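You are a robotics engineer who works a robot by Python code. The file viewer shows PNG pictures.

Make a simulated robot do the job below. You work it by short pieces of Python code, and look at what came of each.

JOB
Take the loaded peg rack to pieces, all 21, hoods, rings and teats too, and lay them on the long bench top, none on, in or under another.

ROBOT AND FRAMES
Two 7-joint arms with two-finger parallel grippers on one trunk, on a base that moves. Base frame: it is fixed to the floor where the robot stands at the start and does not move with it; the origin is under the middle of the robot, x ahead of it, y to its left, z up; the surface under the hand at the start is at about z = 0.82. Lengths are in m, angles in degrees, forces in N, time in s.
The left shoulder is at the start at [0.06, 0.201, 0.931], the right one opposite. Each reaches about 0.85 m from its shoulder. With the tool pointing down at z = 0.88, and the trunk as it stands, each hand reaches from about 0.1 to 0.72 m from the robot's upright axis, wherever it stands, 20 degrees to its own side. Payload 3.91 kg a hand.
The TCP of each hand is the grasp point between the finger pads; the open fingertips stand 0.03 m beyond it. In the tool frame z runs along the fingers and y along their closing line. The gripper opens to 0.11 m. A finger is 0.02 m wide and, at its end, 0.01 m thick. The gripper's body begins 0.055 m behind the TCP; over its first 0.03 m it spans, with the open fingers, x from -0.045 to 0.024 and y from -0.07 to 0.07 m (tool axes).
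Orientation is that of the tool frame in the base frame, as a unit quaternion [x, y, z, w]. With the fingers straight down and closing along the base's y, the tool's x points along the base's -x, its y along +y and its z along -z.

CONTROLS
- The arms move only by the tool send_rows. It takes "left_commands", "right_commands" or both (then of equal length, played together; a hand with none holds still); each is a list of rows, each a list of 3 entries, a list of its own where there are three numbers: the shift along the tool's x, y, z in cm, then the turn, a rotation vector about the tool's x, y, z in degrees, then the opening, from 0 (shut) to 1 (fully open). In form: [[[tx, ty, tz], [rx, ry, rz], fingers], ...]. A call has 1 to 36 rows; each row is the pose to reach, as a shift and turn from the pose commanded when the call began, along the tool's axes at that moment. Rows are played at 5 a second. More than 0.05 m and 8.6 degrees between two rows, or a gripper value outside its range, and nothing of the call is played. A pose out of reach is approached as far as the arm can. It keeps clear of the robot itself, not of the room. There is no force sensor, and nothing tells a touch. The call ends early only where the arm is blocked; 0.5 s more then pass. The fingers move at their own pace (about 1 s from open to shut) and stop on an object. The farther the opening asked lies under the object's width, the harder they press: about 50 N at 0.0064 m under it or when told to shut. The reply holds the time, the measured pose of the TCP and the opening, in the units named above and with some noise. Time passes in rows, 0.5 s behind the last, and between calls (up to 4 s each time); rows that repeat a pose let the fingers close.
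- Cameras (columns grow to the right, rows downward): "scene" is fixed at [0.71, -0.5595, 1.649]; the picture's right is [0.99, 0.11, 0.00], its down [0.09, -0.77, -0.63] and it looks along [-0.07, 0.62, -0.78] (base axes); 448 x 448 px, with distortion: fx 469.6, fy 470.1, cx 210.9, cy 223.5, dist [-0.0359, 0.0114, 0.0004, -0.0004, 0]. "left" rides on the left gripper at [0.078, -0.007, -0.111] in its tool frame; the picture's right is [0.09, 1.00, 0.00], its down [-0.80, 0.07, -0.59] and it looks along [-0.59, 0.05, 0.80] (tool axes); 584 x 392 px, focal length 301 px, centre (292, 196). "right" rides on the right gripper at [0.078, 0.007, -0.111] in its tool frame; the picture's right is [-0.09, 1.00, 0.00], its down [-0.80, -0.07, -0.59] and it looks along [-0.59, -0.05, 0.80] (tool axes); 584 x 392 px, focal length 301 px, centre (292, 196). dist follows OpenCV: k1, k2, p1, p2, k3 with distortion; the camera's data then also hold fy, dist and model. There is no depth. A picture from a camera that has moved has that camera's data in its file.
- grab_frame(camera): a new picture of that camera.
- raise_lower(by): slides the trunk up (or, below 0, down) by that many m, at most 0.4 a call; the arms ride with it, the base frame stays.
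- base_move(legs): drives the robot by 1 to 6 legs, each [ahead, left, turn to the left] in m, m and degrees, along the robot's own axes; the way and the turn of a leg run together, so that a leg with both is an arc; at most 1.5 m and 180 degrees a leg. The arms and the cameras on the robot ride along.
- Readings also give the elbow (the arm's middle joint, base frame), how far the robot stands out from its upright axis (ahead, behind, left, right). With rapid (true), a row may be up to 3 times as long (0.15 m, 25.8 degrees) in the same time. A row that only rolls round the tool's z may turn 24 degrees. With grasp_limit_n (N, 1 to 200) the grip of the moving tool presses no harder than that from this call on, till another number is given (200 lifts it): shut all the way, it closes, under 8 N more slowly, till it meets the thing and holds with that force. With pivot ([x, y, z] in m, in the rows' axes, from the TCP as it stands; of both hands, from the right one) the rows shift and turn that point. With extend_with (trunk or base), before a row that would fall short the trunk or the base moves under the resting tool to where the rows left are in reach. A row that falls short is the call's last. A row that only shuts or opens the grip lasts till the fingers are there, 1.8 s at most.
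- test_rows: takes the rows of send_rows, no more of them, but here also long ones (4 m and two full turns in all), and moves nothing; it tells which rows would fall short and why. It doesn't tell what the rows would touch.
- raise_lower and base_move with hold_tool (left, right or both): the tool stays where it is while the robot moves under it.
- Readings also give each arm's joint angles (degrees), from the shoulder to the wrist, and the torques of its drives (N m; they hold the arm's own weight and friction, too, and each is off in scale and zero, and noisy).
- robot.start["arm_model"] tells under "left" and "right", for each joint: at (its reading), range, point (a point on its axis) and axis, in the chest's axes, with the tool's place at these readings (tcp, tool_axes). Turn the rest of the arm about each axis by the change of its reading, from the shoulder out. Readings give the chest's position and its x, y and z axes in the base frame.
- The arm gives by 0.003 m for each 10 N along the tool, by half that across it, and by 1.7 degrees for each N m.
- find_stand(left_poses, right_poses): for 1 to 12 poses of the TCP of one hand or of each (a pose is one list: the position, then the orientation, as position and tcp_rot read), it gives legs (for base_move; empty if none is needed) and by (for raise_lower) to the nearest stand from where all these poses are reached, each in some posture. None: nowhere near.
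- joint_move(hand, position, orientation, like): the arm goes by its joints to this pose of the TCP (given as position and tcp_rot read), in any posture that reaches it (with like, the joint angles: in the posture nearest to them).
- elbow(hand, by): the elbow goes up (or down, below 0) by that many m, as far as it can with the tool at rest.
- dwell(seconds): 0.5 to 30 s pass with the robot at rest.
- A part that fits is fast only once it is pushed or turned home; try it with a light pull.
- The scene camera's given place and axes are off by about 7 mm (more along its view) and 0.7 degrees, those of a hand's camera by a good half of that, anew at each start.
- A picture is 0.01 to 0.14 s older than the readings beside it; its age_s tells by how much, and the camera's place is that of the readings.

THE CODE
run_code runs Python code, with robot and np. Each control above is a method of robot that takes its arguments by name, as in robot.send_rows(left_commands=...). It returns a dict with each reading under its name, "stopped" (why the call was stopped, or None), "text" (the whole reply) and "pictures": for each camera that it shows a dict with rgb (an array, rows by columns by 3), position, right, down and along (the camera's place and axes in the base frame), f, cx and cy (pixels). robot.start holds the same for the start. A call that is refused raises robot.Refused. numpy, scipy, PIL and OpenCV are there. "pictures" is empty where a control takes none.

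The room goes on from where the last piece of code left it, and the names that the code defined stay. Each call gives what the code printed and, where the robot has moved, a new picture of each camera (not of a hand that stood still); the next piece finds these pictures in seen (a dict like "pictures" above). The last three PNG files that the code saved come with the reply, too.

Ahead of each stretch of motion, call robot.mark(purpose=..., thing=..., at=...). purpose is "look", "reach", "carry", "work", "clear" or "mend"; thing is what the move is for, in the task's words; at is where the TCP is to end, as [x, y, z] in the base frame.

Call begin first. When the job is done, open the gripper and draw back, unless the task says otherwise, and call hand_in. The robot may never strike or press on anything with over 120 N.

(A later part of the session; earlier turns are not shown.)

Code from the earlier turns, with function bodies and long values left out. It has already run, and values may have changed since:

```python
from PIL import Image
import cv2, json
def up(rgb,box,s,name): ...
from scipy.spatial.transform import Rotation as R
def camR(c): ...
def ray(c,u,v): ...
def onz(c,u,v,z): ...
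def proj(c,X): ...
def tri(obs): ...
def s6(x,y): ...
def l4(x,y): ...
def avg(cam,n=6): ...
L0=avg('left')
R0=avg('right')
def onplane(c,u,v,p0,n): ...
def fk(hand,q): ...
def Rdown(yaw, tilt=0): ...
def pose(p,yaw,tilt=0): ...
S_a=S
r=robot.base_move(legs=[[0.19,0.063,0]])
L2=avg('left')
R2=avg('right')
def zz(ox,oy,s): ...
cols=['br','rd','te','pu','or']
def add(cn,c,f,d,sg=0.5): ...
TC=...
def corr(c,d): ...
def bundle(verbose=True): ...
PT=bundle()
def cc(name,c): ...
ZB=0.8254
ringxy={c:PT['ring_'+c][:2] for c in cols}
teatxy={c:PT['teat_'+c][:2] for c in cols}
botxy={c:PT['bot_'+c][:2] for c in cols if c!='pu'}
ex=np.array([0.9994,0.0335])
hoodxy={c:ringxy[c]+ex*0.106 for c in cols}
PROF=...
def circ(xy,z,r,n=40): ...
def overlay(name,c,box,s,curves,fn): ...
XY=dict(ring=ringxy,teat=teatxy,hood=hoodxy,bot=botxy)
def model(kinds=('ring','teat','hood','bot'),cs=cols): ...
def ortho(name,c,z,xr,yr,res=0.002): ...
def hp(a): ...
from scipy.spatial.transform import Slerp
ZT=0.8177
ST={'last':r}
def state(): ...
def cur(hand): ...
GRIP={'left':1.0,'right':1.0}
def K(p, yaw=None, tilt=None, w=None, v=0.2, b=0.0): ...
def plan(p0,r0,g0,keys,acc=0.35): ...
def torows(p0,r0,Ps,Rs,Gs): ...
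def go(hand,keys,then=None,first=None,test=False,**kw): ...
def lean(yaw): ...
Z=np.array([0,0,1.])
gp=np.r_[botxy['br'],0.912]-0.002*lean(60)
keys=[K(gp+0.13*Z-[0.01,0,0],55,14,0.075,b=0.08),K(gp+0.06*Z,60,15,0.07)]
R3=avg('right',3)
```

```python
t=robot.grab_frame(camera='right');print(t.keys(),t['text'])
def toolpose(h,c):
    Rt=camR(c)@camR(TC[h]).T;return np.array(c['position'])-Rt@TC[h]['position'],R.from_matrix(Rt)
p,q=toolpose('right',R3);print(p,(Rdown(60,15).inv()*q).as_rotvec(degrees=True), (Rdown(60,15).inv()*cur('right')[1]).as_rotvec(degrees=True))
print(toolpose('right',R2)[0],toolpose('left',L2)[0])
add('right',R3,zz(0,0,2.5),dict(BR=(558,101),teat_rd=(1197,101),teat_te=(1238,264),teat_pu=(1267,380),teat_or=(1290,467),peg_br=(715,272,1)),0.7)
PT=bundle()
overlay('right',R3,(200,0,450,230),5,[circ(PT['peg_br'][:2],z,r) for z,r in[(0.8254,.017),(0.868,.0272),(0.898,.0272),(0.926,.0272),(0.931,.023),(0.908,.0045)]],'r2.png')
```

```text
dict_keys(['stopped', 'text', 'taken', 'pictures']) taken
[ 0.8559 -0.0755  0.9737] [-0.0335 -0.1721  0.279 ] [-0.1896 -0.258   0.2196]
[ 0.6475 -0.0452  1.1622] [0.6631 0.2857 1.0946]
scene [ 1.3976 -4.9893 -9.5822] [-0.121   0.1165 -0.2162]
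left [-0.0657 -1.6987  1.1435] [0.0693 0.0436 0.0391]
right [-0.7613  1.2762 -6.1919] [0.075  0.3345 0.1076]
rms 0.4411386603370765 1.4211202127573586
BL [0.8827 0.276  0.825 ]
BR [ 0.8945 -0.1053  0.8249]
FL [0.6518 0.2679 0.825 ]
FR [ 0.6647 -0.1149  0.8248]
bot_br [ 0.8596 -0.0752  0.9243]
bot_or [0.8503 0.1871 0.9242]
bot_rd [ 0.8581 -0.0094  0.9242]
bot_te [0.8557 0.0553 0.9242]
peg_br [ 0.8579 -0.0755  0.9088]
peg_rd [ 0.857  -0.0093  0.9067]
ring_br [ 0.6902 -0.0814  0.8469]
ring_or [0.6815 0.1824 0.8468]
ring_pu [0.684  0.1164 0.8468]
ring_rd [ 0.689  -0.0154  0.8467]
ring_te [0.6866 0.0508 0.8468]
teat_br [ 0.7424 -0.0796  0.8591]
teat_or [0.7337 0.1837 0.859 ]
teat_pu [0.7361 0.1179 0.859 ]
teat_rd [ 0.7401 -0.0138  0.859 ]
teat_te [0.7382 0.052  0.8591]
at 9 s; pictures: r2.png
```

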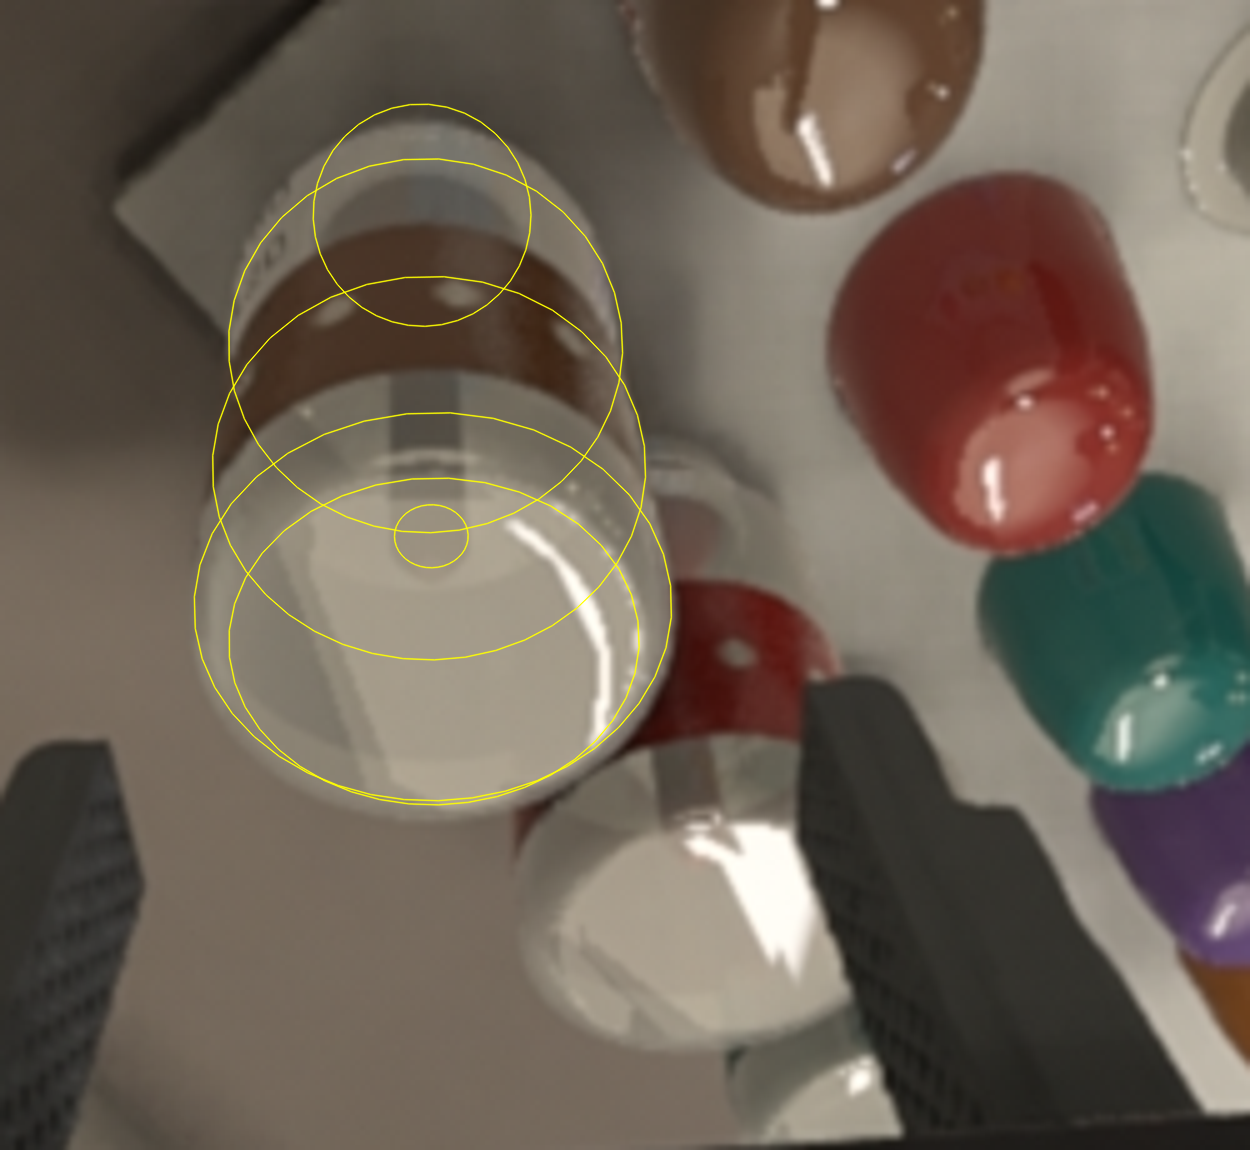

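```python
ZB=0.825
ringxy.update({c:PT['ring_'+c][:2] for c in cols});teatxy.update({c:PT['teat_'+c][:2] for c in cols})
botxy.update(br=np.array([0.8587,-0.0753]),rd=np.array([0.857,-0.0094]),te=np.array([0.8548,0.0559]),pu=np.array([0.8525,0.1217]),**{'or':np.array([0.850,0.1874])})
hoodxy.update({c:ringxy[c]+ex*0.106 for c in cols})
PROF.update(ring=[(0,.022),(.022,.0195),(.022,.012)],teat=[(0,.017),(.010,.011),(.034,.005)],hood=[(0,.023),(.04,.0172)],bot=[(0,.017),(.103,.027)])
def cur(hand):
    fs=[robot.grab_frame(camera=hand)['pictures'][hand] for _ in range(3)]
    c={k:np.mean([f[k] for f in fs],0) for k in ['position','right','down','along']}
    return toolpose(hand,c)
gp=np.r_[botxy['br'],0.912]-0.002*lean(60)
g=go('right',[K(gp,60,15,v=0.1)],then=0,grasp_limit_n=15)
print(cur('right')[0]-gp)
```

```text
right 6 rows t 12.7 pos [0.8585, -0.0795, 0.9123] err mm [ 0.8 -2.5  0.3] w 0.0557 q [4.3, 66.0, 11.0, 53.2, -20.8, 55.3, -50.5] elbow [0.5602, -0.2006, 1.2408] stopped None
[ 0.0012 -0.0015 -0.0005]
at 13 s; pictures: scene, right
```

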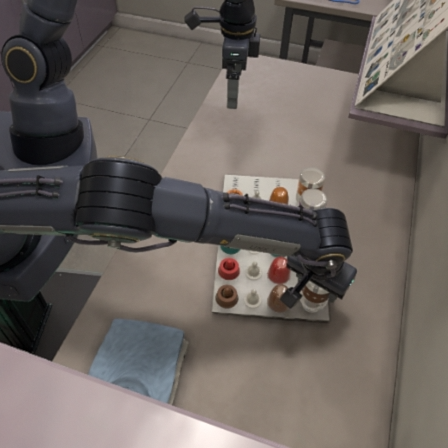

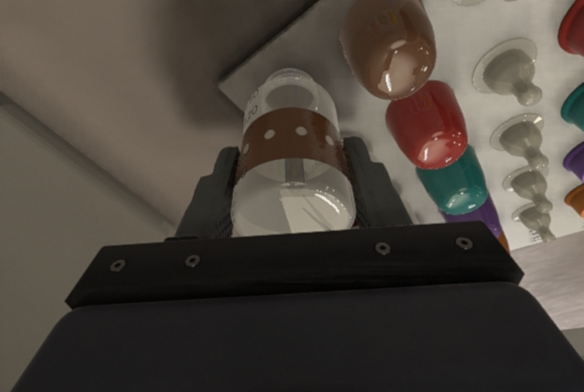

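```python
CMD={'right':(gp+[0.0013,-0.0015,-0.001],Rdown(60,15)),'left':cur('left')}
meas=cur
def cur(hand):
    p,q=meas(hand);pc,qc=CMD[hand];a=0.3
    return pc+a*(p-pc),qc*R.from_rotvec(a*(qc.inv()*q).as_rotvec())
def go(hand,keys,then=None,first=None,test=False,**kw):
    p0,r0=cur(hand);g0=GRIP[hand];rows=[];pe,re=p0,r0
    if first is not None: g0=first/0.11;rows.append([[0,0,0],[0,0,0],g0])
    if keys:
        Ps,Rs,Gs=plan(p0,r0,g0,keys);rows+=torows(p0,r0,Ps,Rs,Gs);pe,re=Ps[-1],Rs[len(Ps)-1]
    if then is not None: rows.append([rows[-1][0] if rows else [0,0,0],rows[-1][1] if rows else [0,0,0],then/0.11])
    if test:
        t=robot.test_rows(**{hand+'_commands':rows});print(len(rows),'rows:',t['text']);return t
    assert len(rows)<=36,len(rows)
    g=robot.send_rows(**{hand+'_commands':rows},**kw);ST['last']=g;GRIP[hand]=rows[-1][2];CMD[hand]=(pe,re)
    pm,qm=meas(hand)
    print(hand,len(rows),'rows t',g['time'],'pos',pm,'err mm',((pm-pe)*1000).round(1),'deg',(re.inv()*qm).as_rotvec(degrees=True).round(1),'w',g[hand+'_gripper_width'],'q',g[hand+'_joint angles'],'elbow',g[hand+'_elbow'],'stopped',g['stopped'])
    if g['stopped']: CMD[hand]=(pm,qm);print(g['text']);raise RuntimeError('stopped')
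    return g
PL={('bot','br'):(0.83,-0.275),('bot','rd'):(0.84,-0.185),('bot','or'):(0.79,0.53),('bot','pu'):(0.80,0.44),('bot','te'):(0.80,0.35)}
gz=meas('right')[0][2]
robot.mark(purpose='carry',thing='brown bottle',at=[*PL['bot','br'],0.904])
g=go('right',[K(gp+0.018*Z,60,15,v=0.04)])
up(g['pictures']['right']['rgb'],(150,0,500,240),3,'r2.png')
```

```text
right 3 rows t 13.6 pos [ 0.855  -0.0752  0.9297] err mm [-2.7  1.8 -0.3] deg [-0.1  0.  -0.2] w 0.0557 q [3.5, 64.1, 11.1, 53.9, -20.6, 56.5, -49.8] elbow [0.5523, -0.2028, 1.2526] stopped None
Traceback (most recent call last):
  File "code16", line 25, in <module>
    up(g['pictures']['right']['rgb'],(150,0,500,240),3,'r2.png')
       ~~~~~~~~~~~~~^^^^^^^^^
KeyError: 'right'
at 14 s; pictures: scene, right
```

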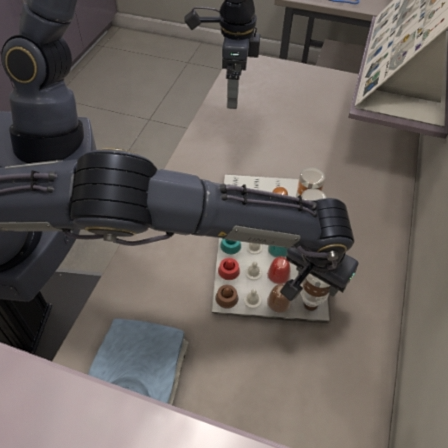

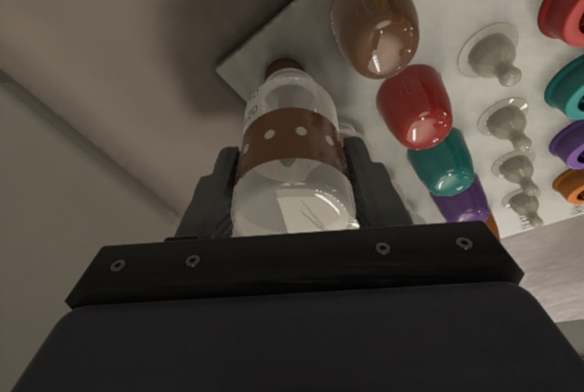

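```python
DZ=ZB-ZT
pl=np.r_[PL['bot','br'],gz-DZ]
keys=[K(gp+0.135*Z,60,15,v=0.16,b=0.03),K(np.r_[pl[:2],1.03],38,15,b=0.07),K(pl+0.015*Z,35,15,v=0.16),K(pl,35,15,v=0.04)]
t=go('right',keys,test=True)
if 'every row' in t['text']:
    g=go('right',keys)
    c=avg('right',2);up(c['rgb'],(150,0,500,240),3,'r2.png')
```

```text
15 rows: every row is in reach
right 15 rows t 17.1 pos [ 0.8285 -0.2773  0.9069] err mm [-1.5 -2.3  2.7] deg [-0.  0. -0.] w 0.0557 q [20.2, 56.6, 5.7, 60.3, -15.7, 48.9, -45.7] elbow [0.5146, -0.2909, 1.2608] stopped None
at 17 s; pictures: scene, right, r2.png
```

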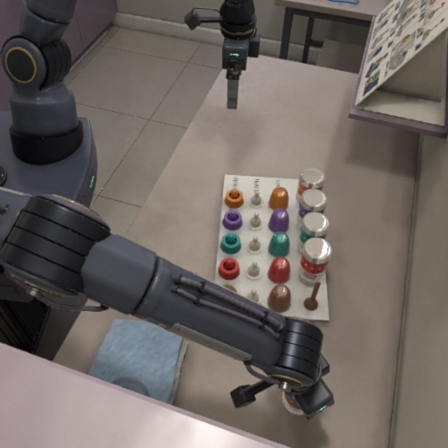

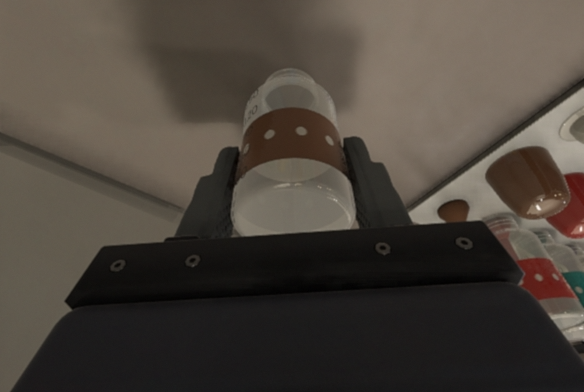

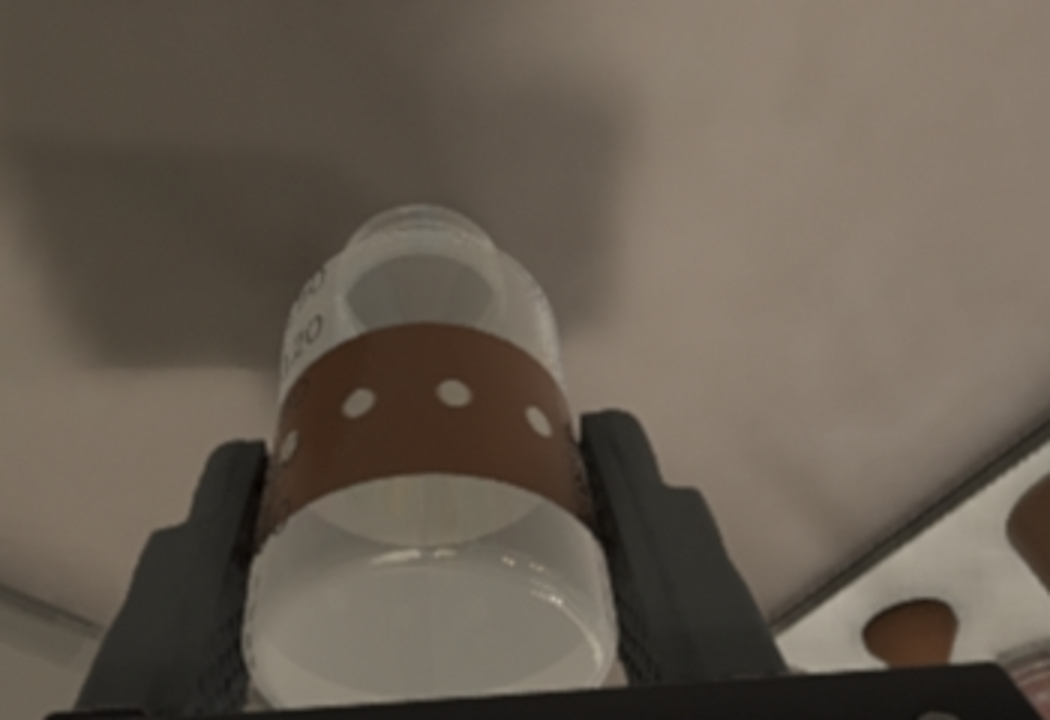

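```python
c=avg('right',6)
ln=lambda a,b,z:np.linspace(np.r_[a[:2],z],np.r_[b[:2],z],10)
overlay('right',c,(400,100,584,230),8,[ln(PT['FR'],PT['BR'],z) for z in (0.825,0.815)],'r2.png')
up(c['rgb'],(400,100,584,230),8,'r3.png')
# brightness profile across the rack's side, by height
k=cc('right',c);G=c['rgb'].astype(np.float32).mean(2)
for z in np.arange(0.830,0.810,-0.001):
    X=np.linspace(PT['FR']+(PT['BR']-PT['FR'])*0.55,PT['FR']+(PT['BR']-PT['FR'])*0.9,60);X[:,2]=z
    p=proj(k,X).astype(np.float32);print(round(z,3),round(float(cv2.remap(G,p[None,:,0],p[None,:,1],cv2.INTER_LINEAR).mean()),1),end=' | ')
print(ST['last']['right_joint torques'])
```

```text
0.83 140.2 | 0.829 142.2 | 0.828 141.4 | 0.827 125.9 | 0.826 91.8 | 0.825 58.8 | 0.824 46.0 | 0.823 45.0 | 0.822 41.3 | 0.821 39.4 | 0.82 49.0 | 0.819 58.1 | 0.818 62.3 | 0.817 67.1 | 0.816 73.5 | 0.815 79.5 | 0.814 84.3 | 0.813 87.7 | 0.812 90.3 | 0.811 92.5 | [-7.91, -14.67, 3.79, -8.18, 0.28, -0.22, -0.08]
at 17 s; pictures: r2.png, r3.png
```

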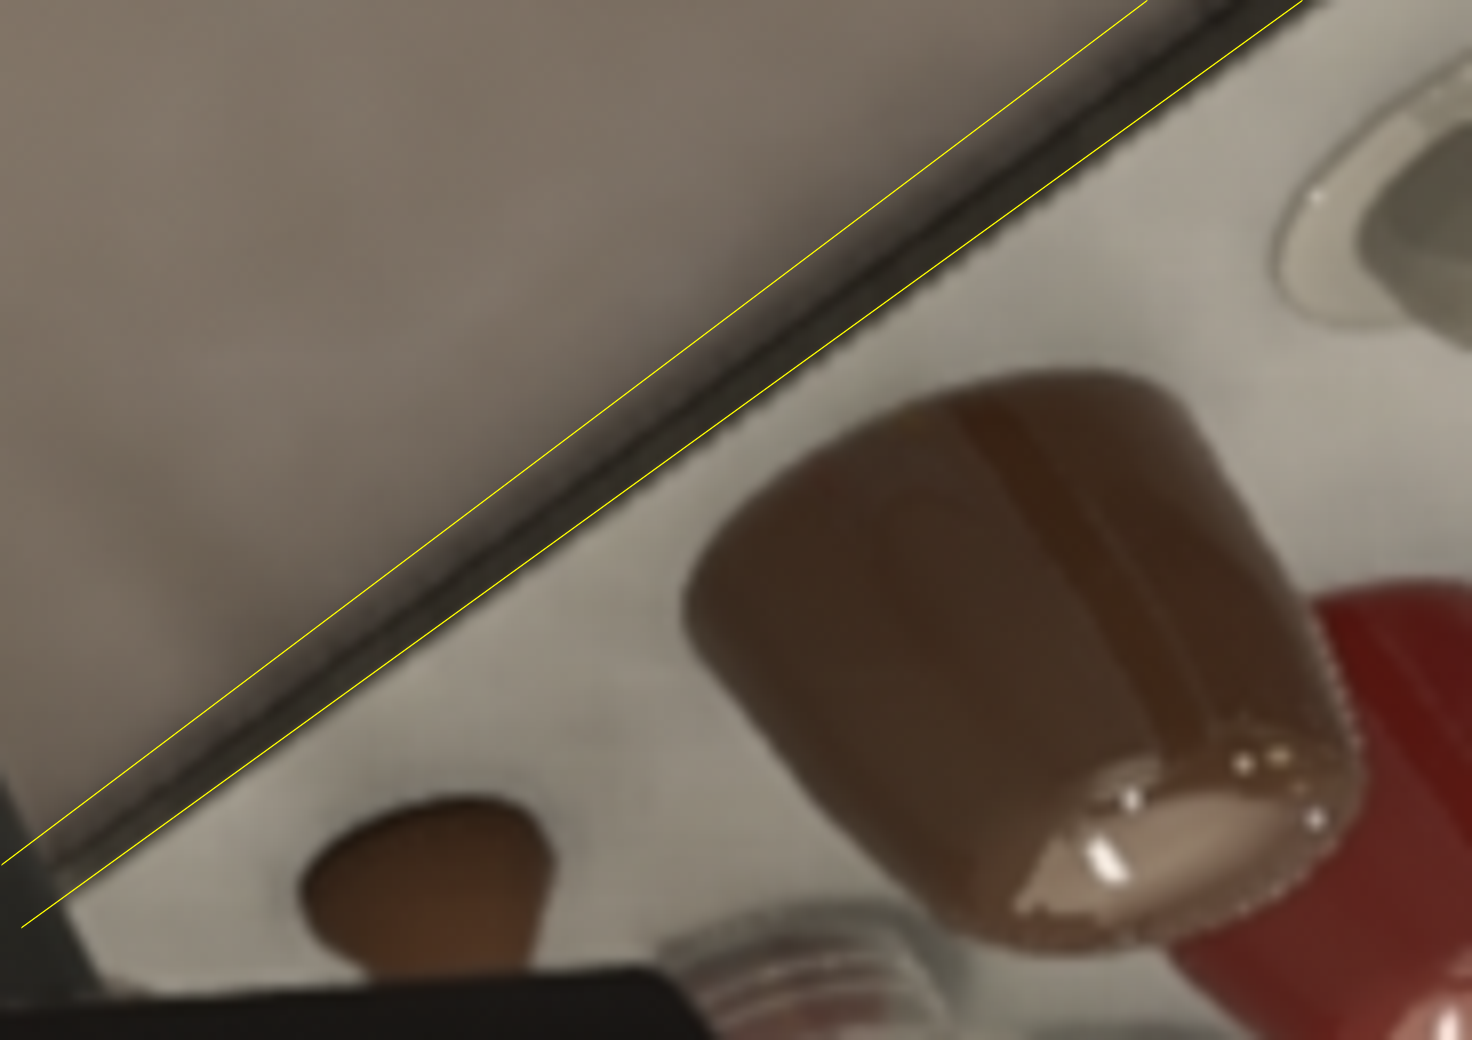

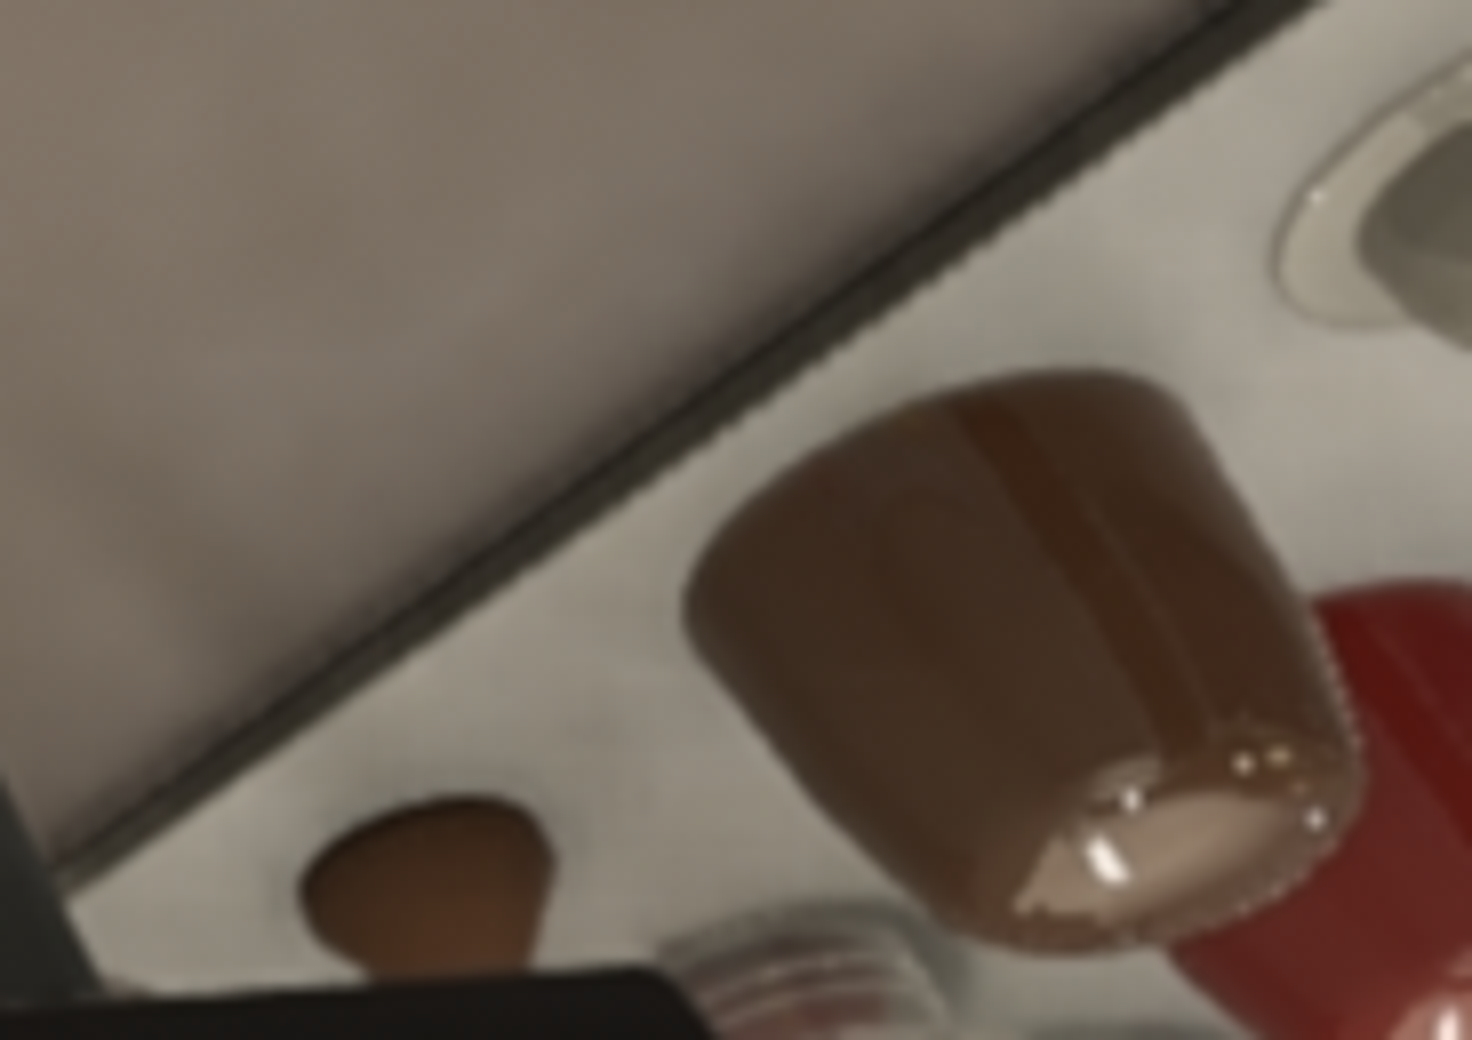

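```python
ZT=0.820;DZ=0.005
NAME=dict(br='brown',rd='red',te='teal',pu='purple');NAME['or']='orange'
KN=dict(bot='bottle',hood='hood',teat='teat',ring='ring')
def nm(k,c): return (NAME[c]+' '+KN[k]) if k!='teat' else 'teat of the '+NAME[c]+' column'
def clear(hand,k,c,w,upz,side=(0,0)):
    p,q=cur(hand);e=np.r_[p[:2]+side,upz]
    robot.mark(purpose='clear',thing=nm(k,c),at=e.tolist())
    if np.any(side): keys=[K(np.r_[p[:2],upz],b=0.015),K(e)]
    else: keys=[K(e)]
    return go(hand,keys,first=w)
clear('right','bot','br',0.074,0.968)
gp=np.r_[botxy['rd'],0.912]-0.002*lean(60)
p0=cur('right')[0]
robot.mark(purpose='reach',thing='red bottle',at=gp.tolist())
g=go('right',[K(p0+[0.005,0.04,0.025],42,15,b=0.04),K(gp+0.09*Z,60,15,b=0.03),K(gp+0.058*Z,60,15)])
c=avg('right',2);overlay('right',c,(100,0,584,240),3,model(cs=['rd','te','pu']),'r2.png')
```

```text
right 6 rows t 19.1 pos [ 0.8294 -0.2758  0.9677] err mm [-0.1 -0.1 -0.3] deg [ 0.1 -0.3  0. ] w 0.0735 q [18.5, 50.7, 6.2, 60.5, -15.1, 54.5, -44.9] elbow [0.4983, -0.2878, 1.2921] stopped None
right 11 rows t 21.7 pos [ 0.8553 -0.0101  0.9714] err mm [-0.7  1.   1.4] deg [ 0.3 -0.1 -0.2] w 0.0735 q [-4.7, 63.4, 9.7, 52.0, -19.7, 59.5, -43.4] elbow [0.5505, -0.1625, 1.271] stopped None
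at 22 s; pictures: scene, right, r2.png
```

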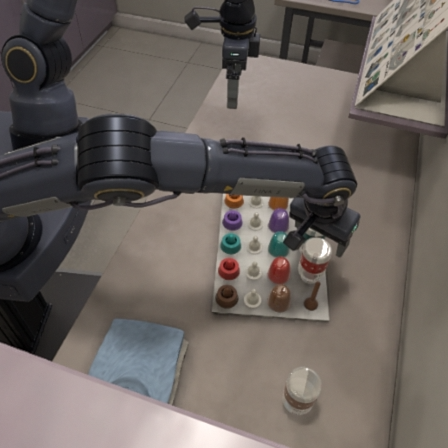

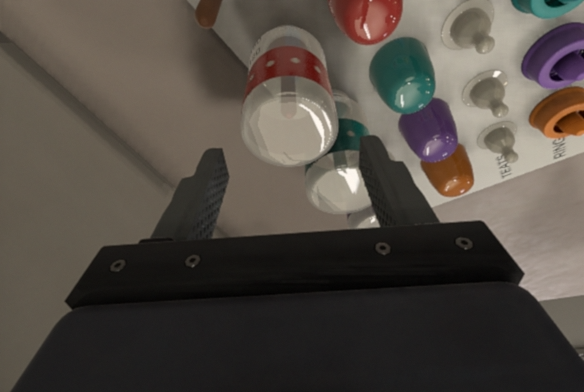

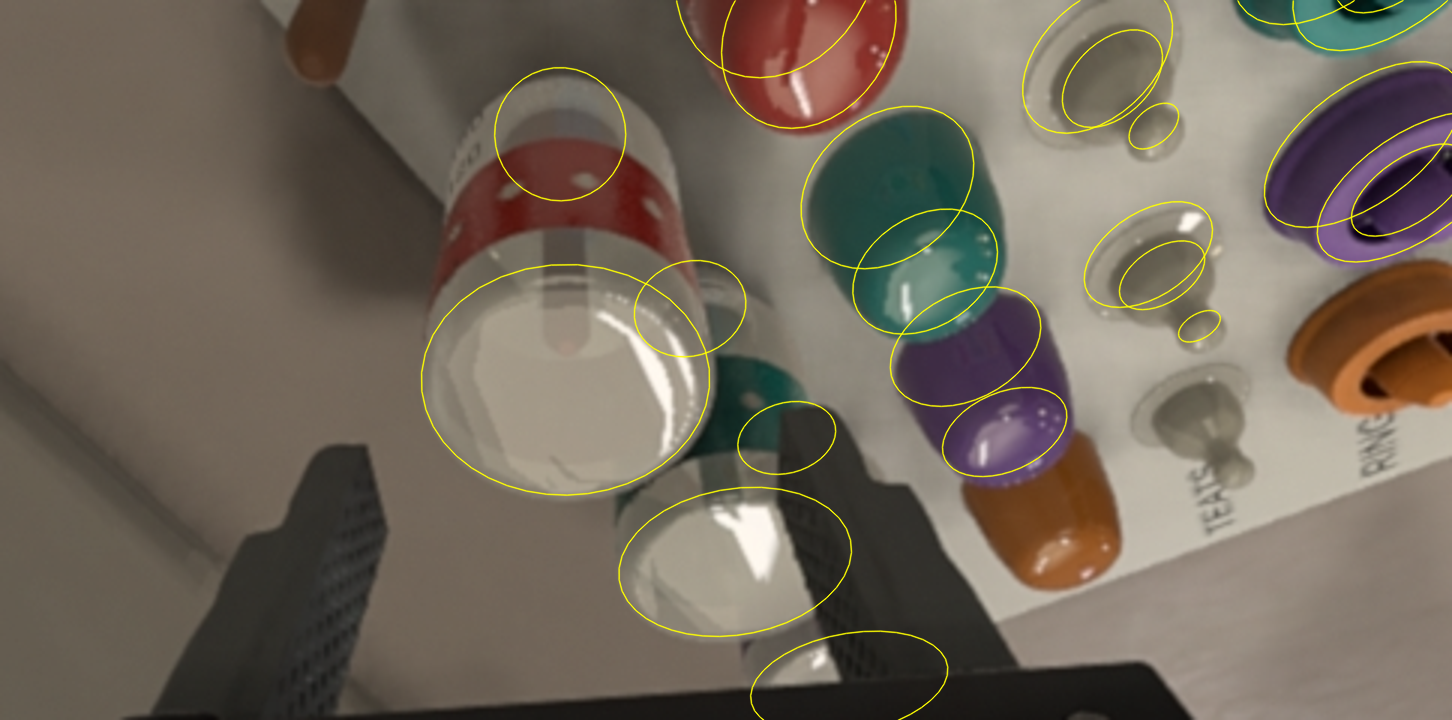

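```python
def carry(hand,k,c,lift,yaw0,yaw1,tilt,via=None,bl=0.03,tilt1=None,down=0.0015):
    p=cur(hand)[0];gz=meas(hand)[0][2];t1=tilt if tilt1 is None else tilt1
    pl=np.r_[PL[k,c],gz-DZ-down]
    keys=[K(p+0.012*Z,yaw0,tilt,v=0.06),K(p+lift*Z,yaw0,tilt,v=0.16,b=bl)]
    if via is not None: keys+=via
    keys+=[K(np.r_[pl[:2],p[2]+lift-0.012],yaw1,t1,b=0.05),K(pl+0.012*Z,yaw1,t1,v=0.16),K(pl,yaw1,t1,v=0.04)]
    t=go(hand,keys,test=True);assert 'every row' in t['text']
    robot.mark(purpose='carry',thing=nm(k,c),at=pl.tolist())
    return go(hand,keys)
g=go('right',[K(gp,60,15,v=0.1)],then=0,grasp_limit_n=15)
assert 0.052<g['right_gripper_width']<0.059
g=carry('right','bot','rd',0.135,60,45,15,down=0.0005)
assert 0.052<g['right_gripper_width']<0.059
g=clear('right','bot','rd',0.074,0.975)
```

```text
right 6 rows t 24.8 pos [ 0.8579 -0.0097  0.9111] err mm [ 1.9  1.4 -0.9] deg [-0.1  0.4 -0.1] w 0.0555 q [-3.0, 69.3, 9.1, 51.0, -20.2, 55.0, -44.4] elbow [0.5641, -0.1595, 1.2389] stopped None
16 rows: every row is in reach
right 16 rows t 28.3 pos [ 0.8399 -0.1848  0.9036] err mm [-0.1  0.2 -2. ] deg [ 0.   0.2 -0.1] w 0.0555 q [12.8, 59.3, 7.3, 61.4, -18.4, 48.7, -45.6] elbow [0.5285, -0.2554, 1.2597] stopped None
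right 6 rows t 30.3 pos [ 0.8381 -0.1853  0.9757] err mm [-1.9 -0.3  0.7] deg [ 0.   0.1 -0.2] w 0.0744 q [10.6, 52.9, 8.0, 60.8, -17.5, 56.1, -44.7] elbow [0.5146, -0.2487, 1.2972] stopped None
at 30 s; pictures: scene, right
```

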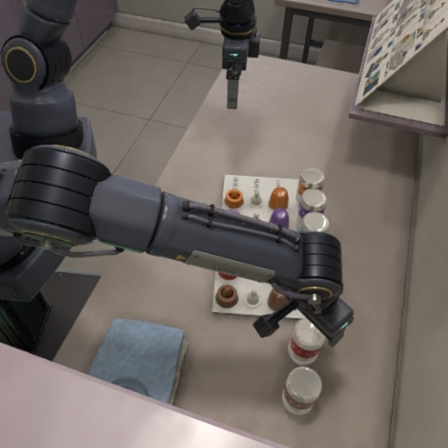

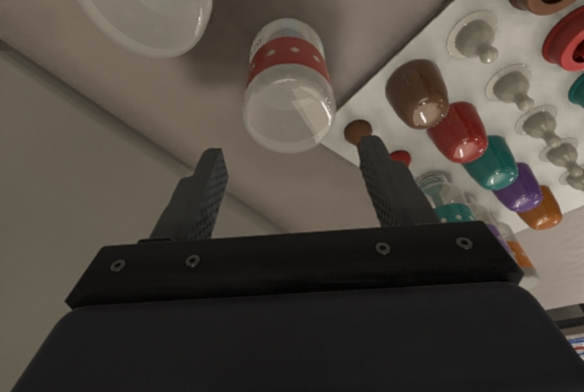

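```python
def camat(h,c,pq):
    p,q=pq;M=q.as_matrix()@camR(TC[h]);c=dict(c);c['position']=p+q.apply(TC[h]['position']);c['right'],c['down'],c['along']=M.T;return c
c=avg('right',3);R4=c
overlay('right',c,(370,0,584,240),4,model(('ring','teat','hood')),'r2.png')
overlay('right',camat('right',c,CMD['right']),(370,0,584,240),4,model(('ring','teat','hood')),'r3.png')
s=avg('scene',3)
overlay('scene',s,(205,160,345,325),6,model(('ring','teat','hood'))+model(('bot',),['te','pu','or']),'s.png')
```

```text
at 30 s; pictures: r2.png, r3.png, s.png
```

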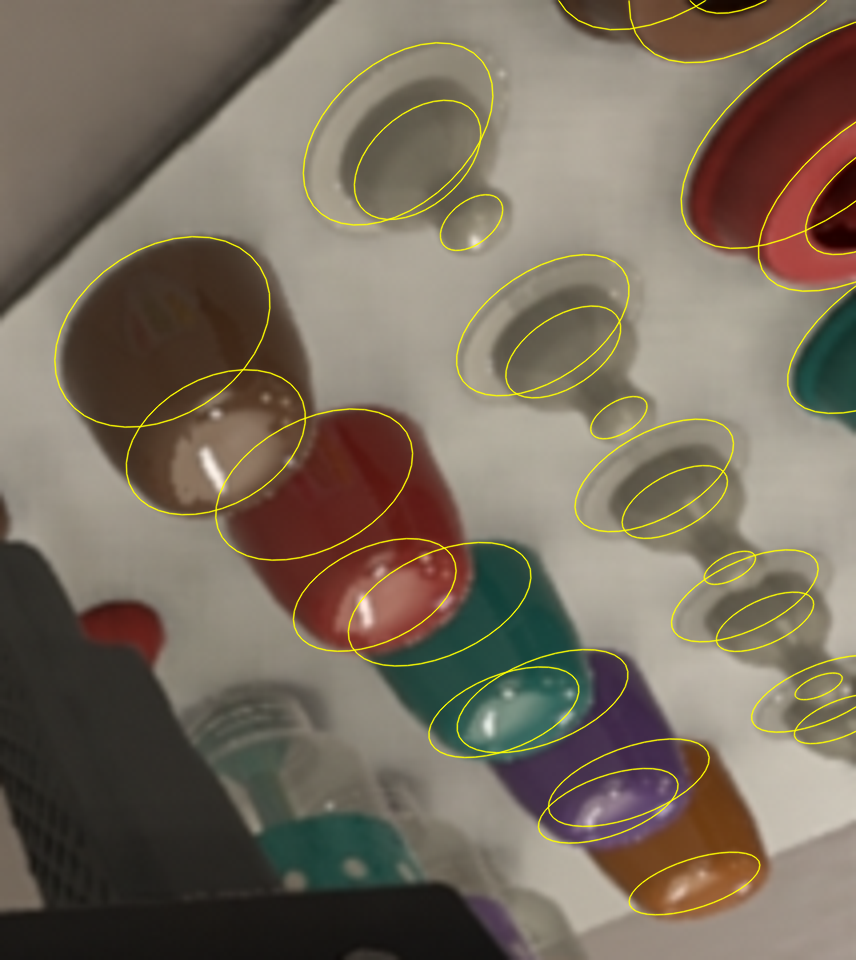

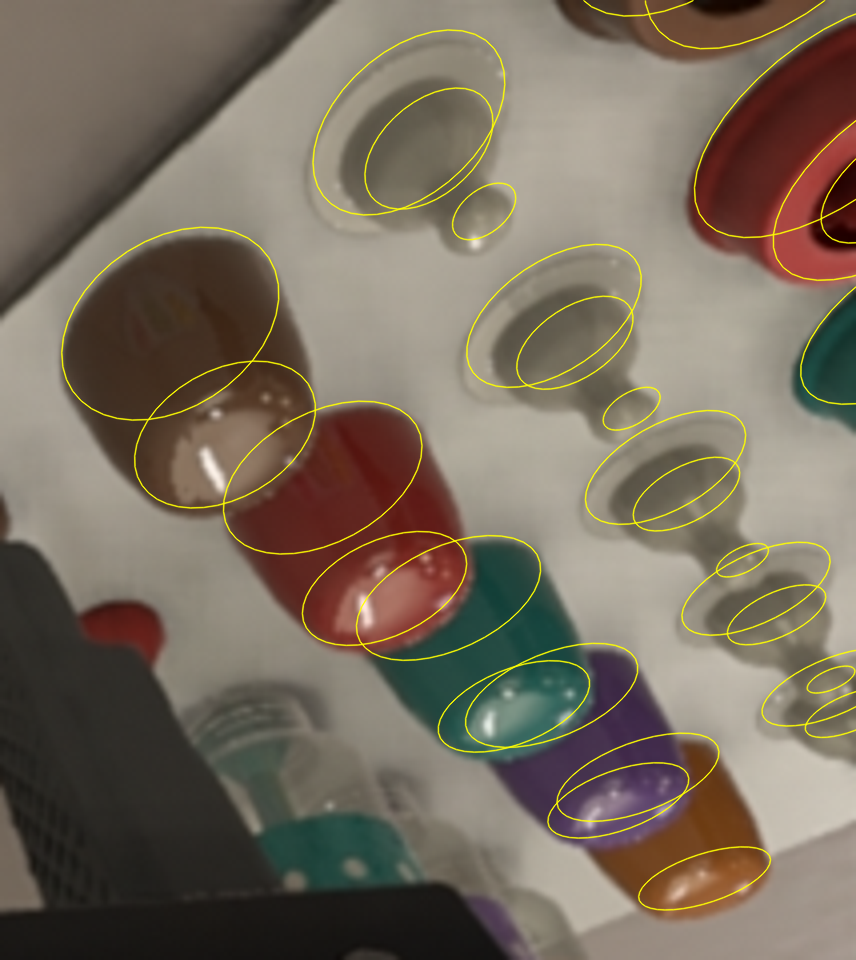

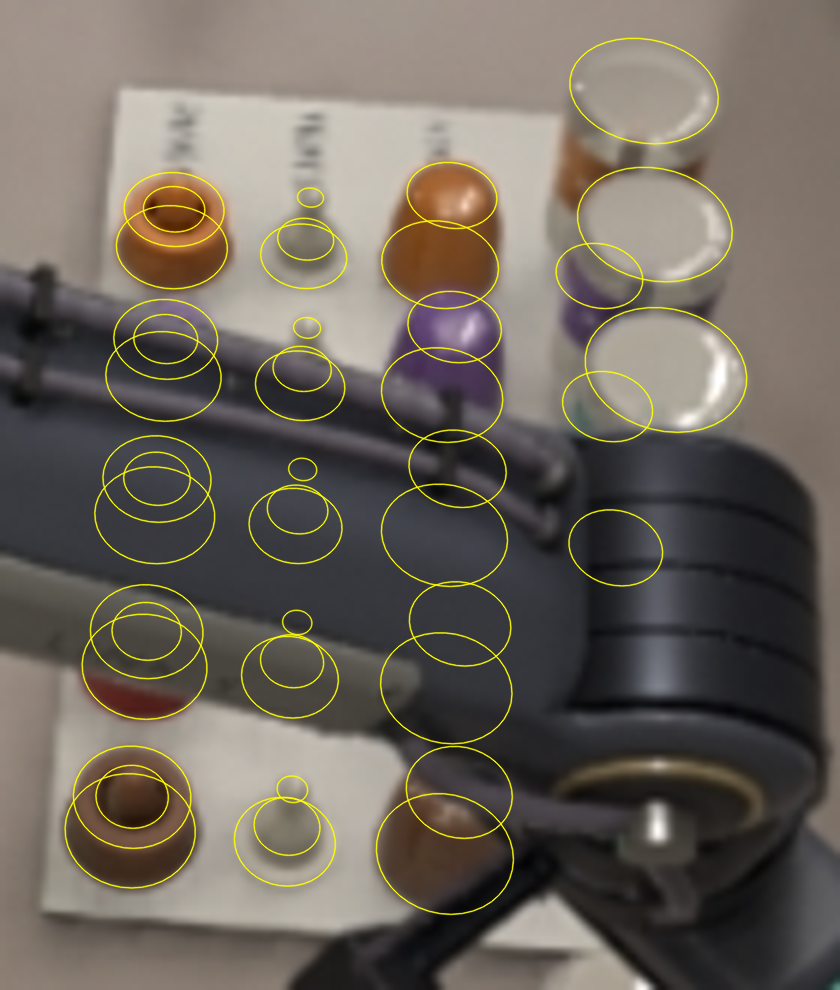

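```python
def cur(hand):
    p,q=meas(hand);pc,qc=CMD[hand];a=0.2
    return pc+a*(p-pc),qc*R.from_rotvec(a*(qc.inv()*q).as_rotvec())
def carry(hand,k,c,lift,yaw0,yaw1,tilt,via=None,bl=0.03,tilt1=None,down=0.0008):
    p=cur(hand)[0];t1=tilt if tilt1 is None else tilt1
    pl=np.r_[PL[k,c],p[2]-DZ-down]
    keys=[K(p+0.012*Z,yaw0,tilt,v=0.06),K(p+lift*Z,yaw0,tilt,v=0.16,b=bl)]
    if via is not None: keys+=via
    keys+=[K(np.r_[pl[:2],p[2]+lift-0.012],yaw1,t1,b=0.05),K(pl+0.012*Z,yaw1,t1,v=0.16),K(pl,yaw1,t1,v=0.04)]
    t=go(hand,keys,test=True);assert 'every row' in t['text']
    robot.mark(purpose='carry',thing=nm(k,c),at=pl.tolist())
    return go(hand,keys)
PL.update({('bot','or'):(0.78,0.53),('bot','pu'):(0.785,0.44),('bot','te'):(0.79,0.35)})
gp=np.r_[botxy['or'],0.912]-0.002*lean(-60)
keys=[K(gp+0.11*Z-[0.008,0,0],-57,14,0.072,b=0.07),K(gp+0.058*Z,-60,15,0.07)]
t=go('left',keys+[K(gp),K(gp+0.135*Z)],test=True);assert 'every row' in t['text']
robot.mark(purpose='reach',thing='orange bottle',at=gp.tolist())
g=go('left',keys)
L3=avg('left',2);overlay('left',L3,(0,0,484,240),3,model(cs=['or','te','pu']),'l2.png')
```

```text
18 rows: every row is in reach
left 13 rows t 34.9 pos [0.8476 0.1873 0.9712] err mm [-1.4 -1.9  1.2] deg [ 0.1  0.  -0. ] w 0.0703 q [0.6, 60.6, 13.0, 55.3, -22.1, 59.6, -45.9] elbow [0.5387, 0.3289, 1.275] stopped None
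at 35 s; pictures: scene, left, l2.png
```

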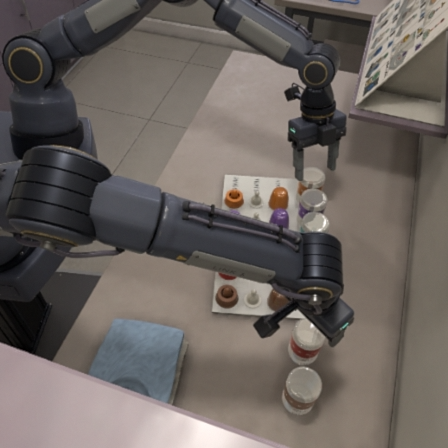

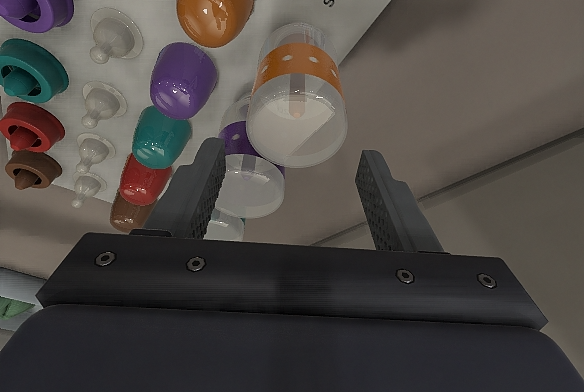

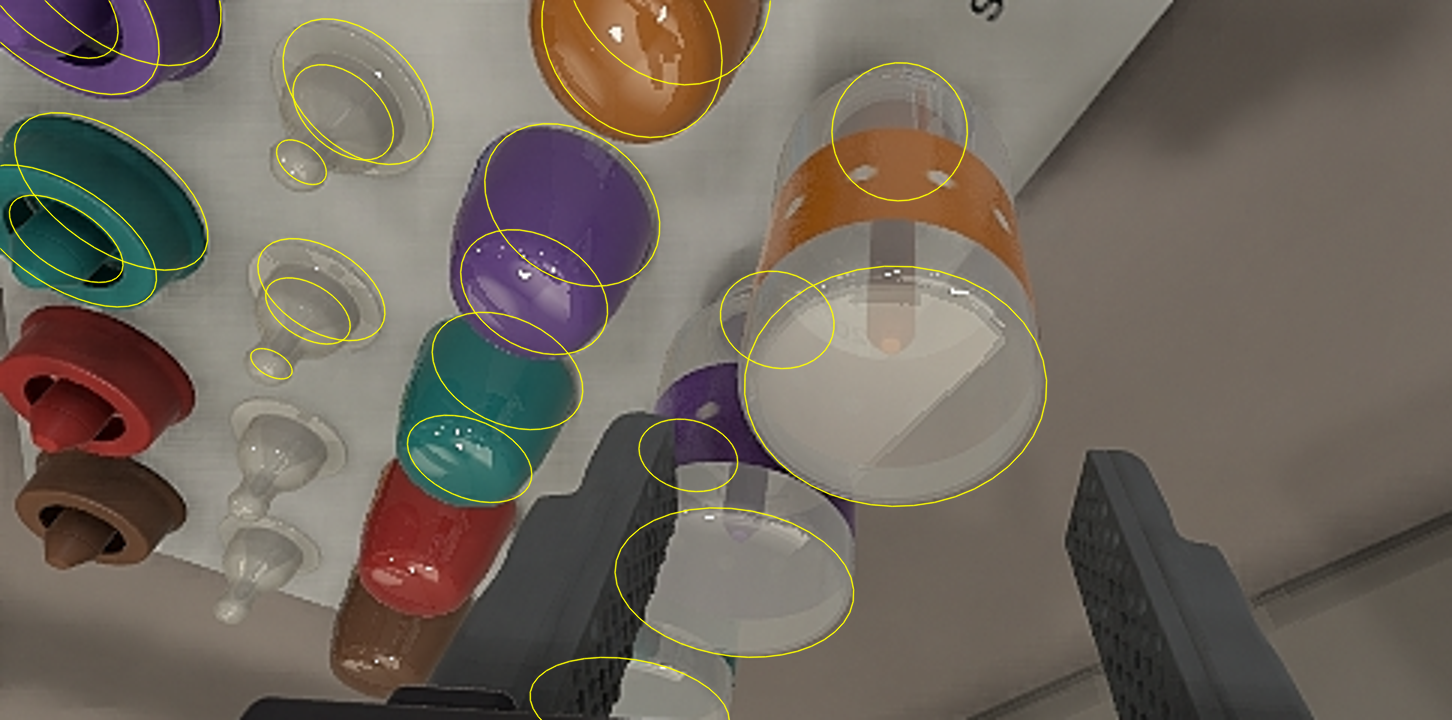

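```python
g=go('left',[K(gp,-60,15,v=0.1)],then=0,grasp_limit_n=15)
assert 0.052<g['left_gripper_width']<0.059
g=carry('left','bot','or',0.135,-60,-35,15,via=[K((0.79,0.28,1.042),-50,15,b=0.05)])
assert 0.052<g['left_gripper_width']<0.059
c=avg('left',2)
g=clear('left','bot','or',0.072,0.968)
```

```text
left 5 rows t 37.6 pos [0.8497 0.1884 0.913 ] err mm [ 0.7 -0.8  1. ] deg [ 0.   0.2 -0. ] w 0.0556 q [2.2, 65.7, 12.0, 56.0, -22.9, 53.6, -46.7] elbow [0.5523, 0.3263, 1.2462] stopped None
20 rows: every row is in reach
left 20 rows t 42.8 pos [0.7806 0.5325 0.9074] err mm [0.6 2.5 1. ] deg [-0.  -0.3  0.3] w 0.0556 q [33.6, 53.9, 8.3, 57.5, -12.6, 53.1, -61.3] elbow [0.4732, 0.4763, 1.2575] stopped None
left 5 rows t 44.8 pos [0.7782 0.5311 0.9689] err mm [-1.9  0.6  0.9] deg [ 0.  -0.1  0.2] w 0.0727 q [31.9, 48.1, 8.6, 57.6, -12.1, 59.0, -60.0] elbow [0.4564, 0.4706, 1.289] stopped None
at 45 s; pictures: scene, left
```

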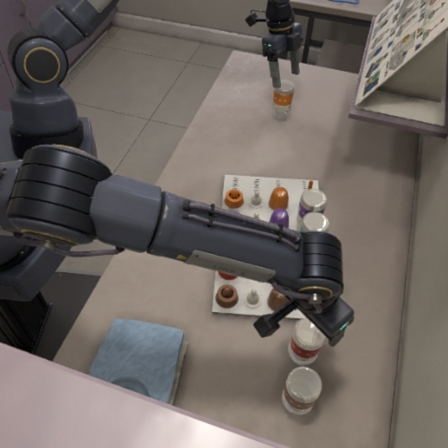

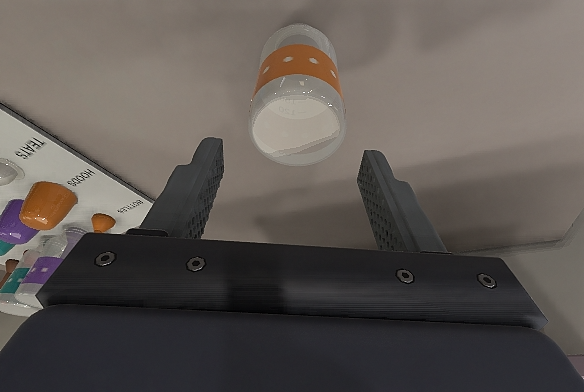

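```python
def reach(hand,k,c,gp,yaw,tilt,w,top,via=(),b=0.035,force=15,close=True):
    keys=list(via)+[K(np.r_[gp[:2],top],yaw,tilt,w,b=b),K(gp+0.025*Z,yaw,tilt,w,v=0.13),K(gp,yaw,tilt,w,v=0.07)]
    t=go(hand,keys,test=True);assert 'every row' in t['text']
    robot.mark(purpose='reach',thing=nm(k,c),at=gp.tolist())
    return go(hand,keys,then=0 if close else None,grasp_limit_n=force)
gp=np.r_[botxy['pu'],0.912]-0.002*lean(-60)
g=reach('left','bot','pu',gp,-60,15,0.072,1.005,via=[K((0.79,0.28,1.0),-50,15,b=0.08)])
assert 0.052<g['left_gripper_width']<0.059
g=carry('left','bot','pu',0.135,-60,-40,15,via=[K((0.795,0.26,1.042),-50,15,b=0.05)])
assert 0.052<g['left_gripper_width']<0.059
g=clear('left','bot','pu',0.072,0.968)
```

```text
17 rows: every row is in reach
left 18 rows t 50.2 pos [0.8529 0.1213 0.913 ] err mm [ 1.4 -2.1  1. ] deg [-0.2  0.  -0.3] w 0.0555 q [-5.0, 69.8, 10.4, 51.4, -22.0, 54.4, -41.2] elbow [0.561, 0.2814, 1.2356] stopped None
20 rows: every row is in reach
left 20 rows t 54.6 pos [0.7867 0.4403 0.9059] err mm [ 1.7  0.3 -0.5] deg [ 0.1  0.  -0. ] w 0.0552 q [26.0, 51.8, 8.2, 68.1, -15.9, 46.9, -54.6] elbow [0.4836, 0.4505, 1.2789] stopped None
left 5 rows t 56.8 pos [0.7859 0.4394 0.9681] err mm [ 0.6 -0.7  0.1] deg [0.2 0.1 0. ] w 0.0723 q [24.1, 45.6, 8.8, 68.0, -15.1, 53.5, -53.5] elbow [0.47, 0.4423, 1.3077] stopped None
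at 57 s; pictures: scene, left
```

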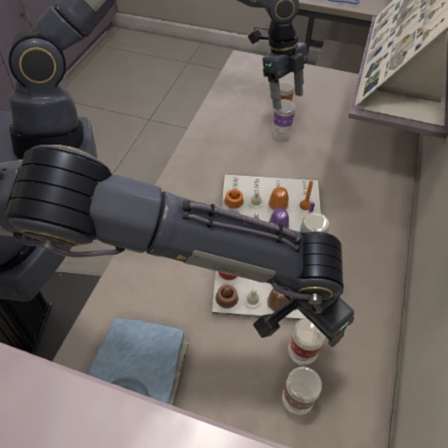

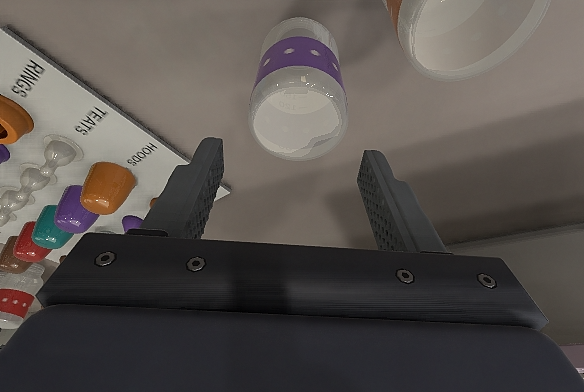

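```python
gp=np.r_[botxy['te'],0.912]-0.002*lean(-45)
g=reach('left','bot','te',gp,-45,15,0.072,1.005,via=[K((0.80,0.27,0.995),-42,15,b=0.08)])
assert 0.052<g['left_gripper_width']<0.059
g=carry('left','bot','te',0.135,-45,-40,15,via=[K((0.80,0.21,1.042),-42,15,b=0.05)])
assert 0.052<g['left_gripper_width']<0.059
g=clear('left','bot','te',0.072,0.968)
L4=avg('left',2);S4=avg('scene',4)
overlay('left',L4,(0,0,484,240),3,model(('ring','teat','hood')),'l2.png')
overlay('scene',S4,(205,160,345,325),6,[circ(botxy[c],0.912,0.0045) for c in cols],'s.png')
```

```text
16 rows: every row is in reach
left 17 rows t 62.5 pos [0.8529 0.0559 0.9112] err mm [-0.5 -1.4 -0.8] deg [-0.1  0.  -0.1] w 0.0538 q [-14.3, 73.4, 4.2, 48.6, -20.3, 51.7, -20.0] elbow [0.5606, 0.2258, 1.2391] stopped None
19 rows: every row is in reach
left 19 rows t 67.2 pos [0.7895 0.3502 0.9043] err mm [-0.5  0.2 -1.7] deg [-0.1  0.1 -0. ] w 0.0538 q [15.8, 51.5, 5.2, 75.8, -17.8, 40.5, -43.0] elbow [0.4982, 0.4047, 1.294] stopped None
left 5 rows t 69.2 pos [0.7887 0.3487 0.9693] err mm [-1.2 -1.3  1.3] deg [-0.2  0.1 -0.1] w 0.0721 q [13.7, 44.9, 6.0, 75.4, -16.8, 47.8, -42.1] elbow [0.4777, 0.4035, 1.3276] stopped None
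at 69 s; pictures: scene, left, l2.png, s.png
```

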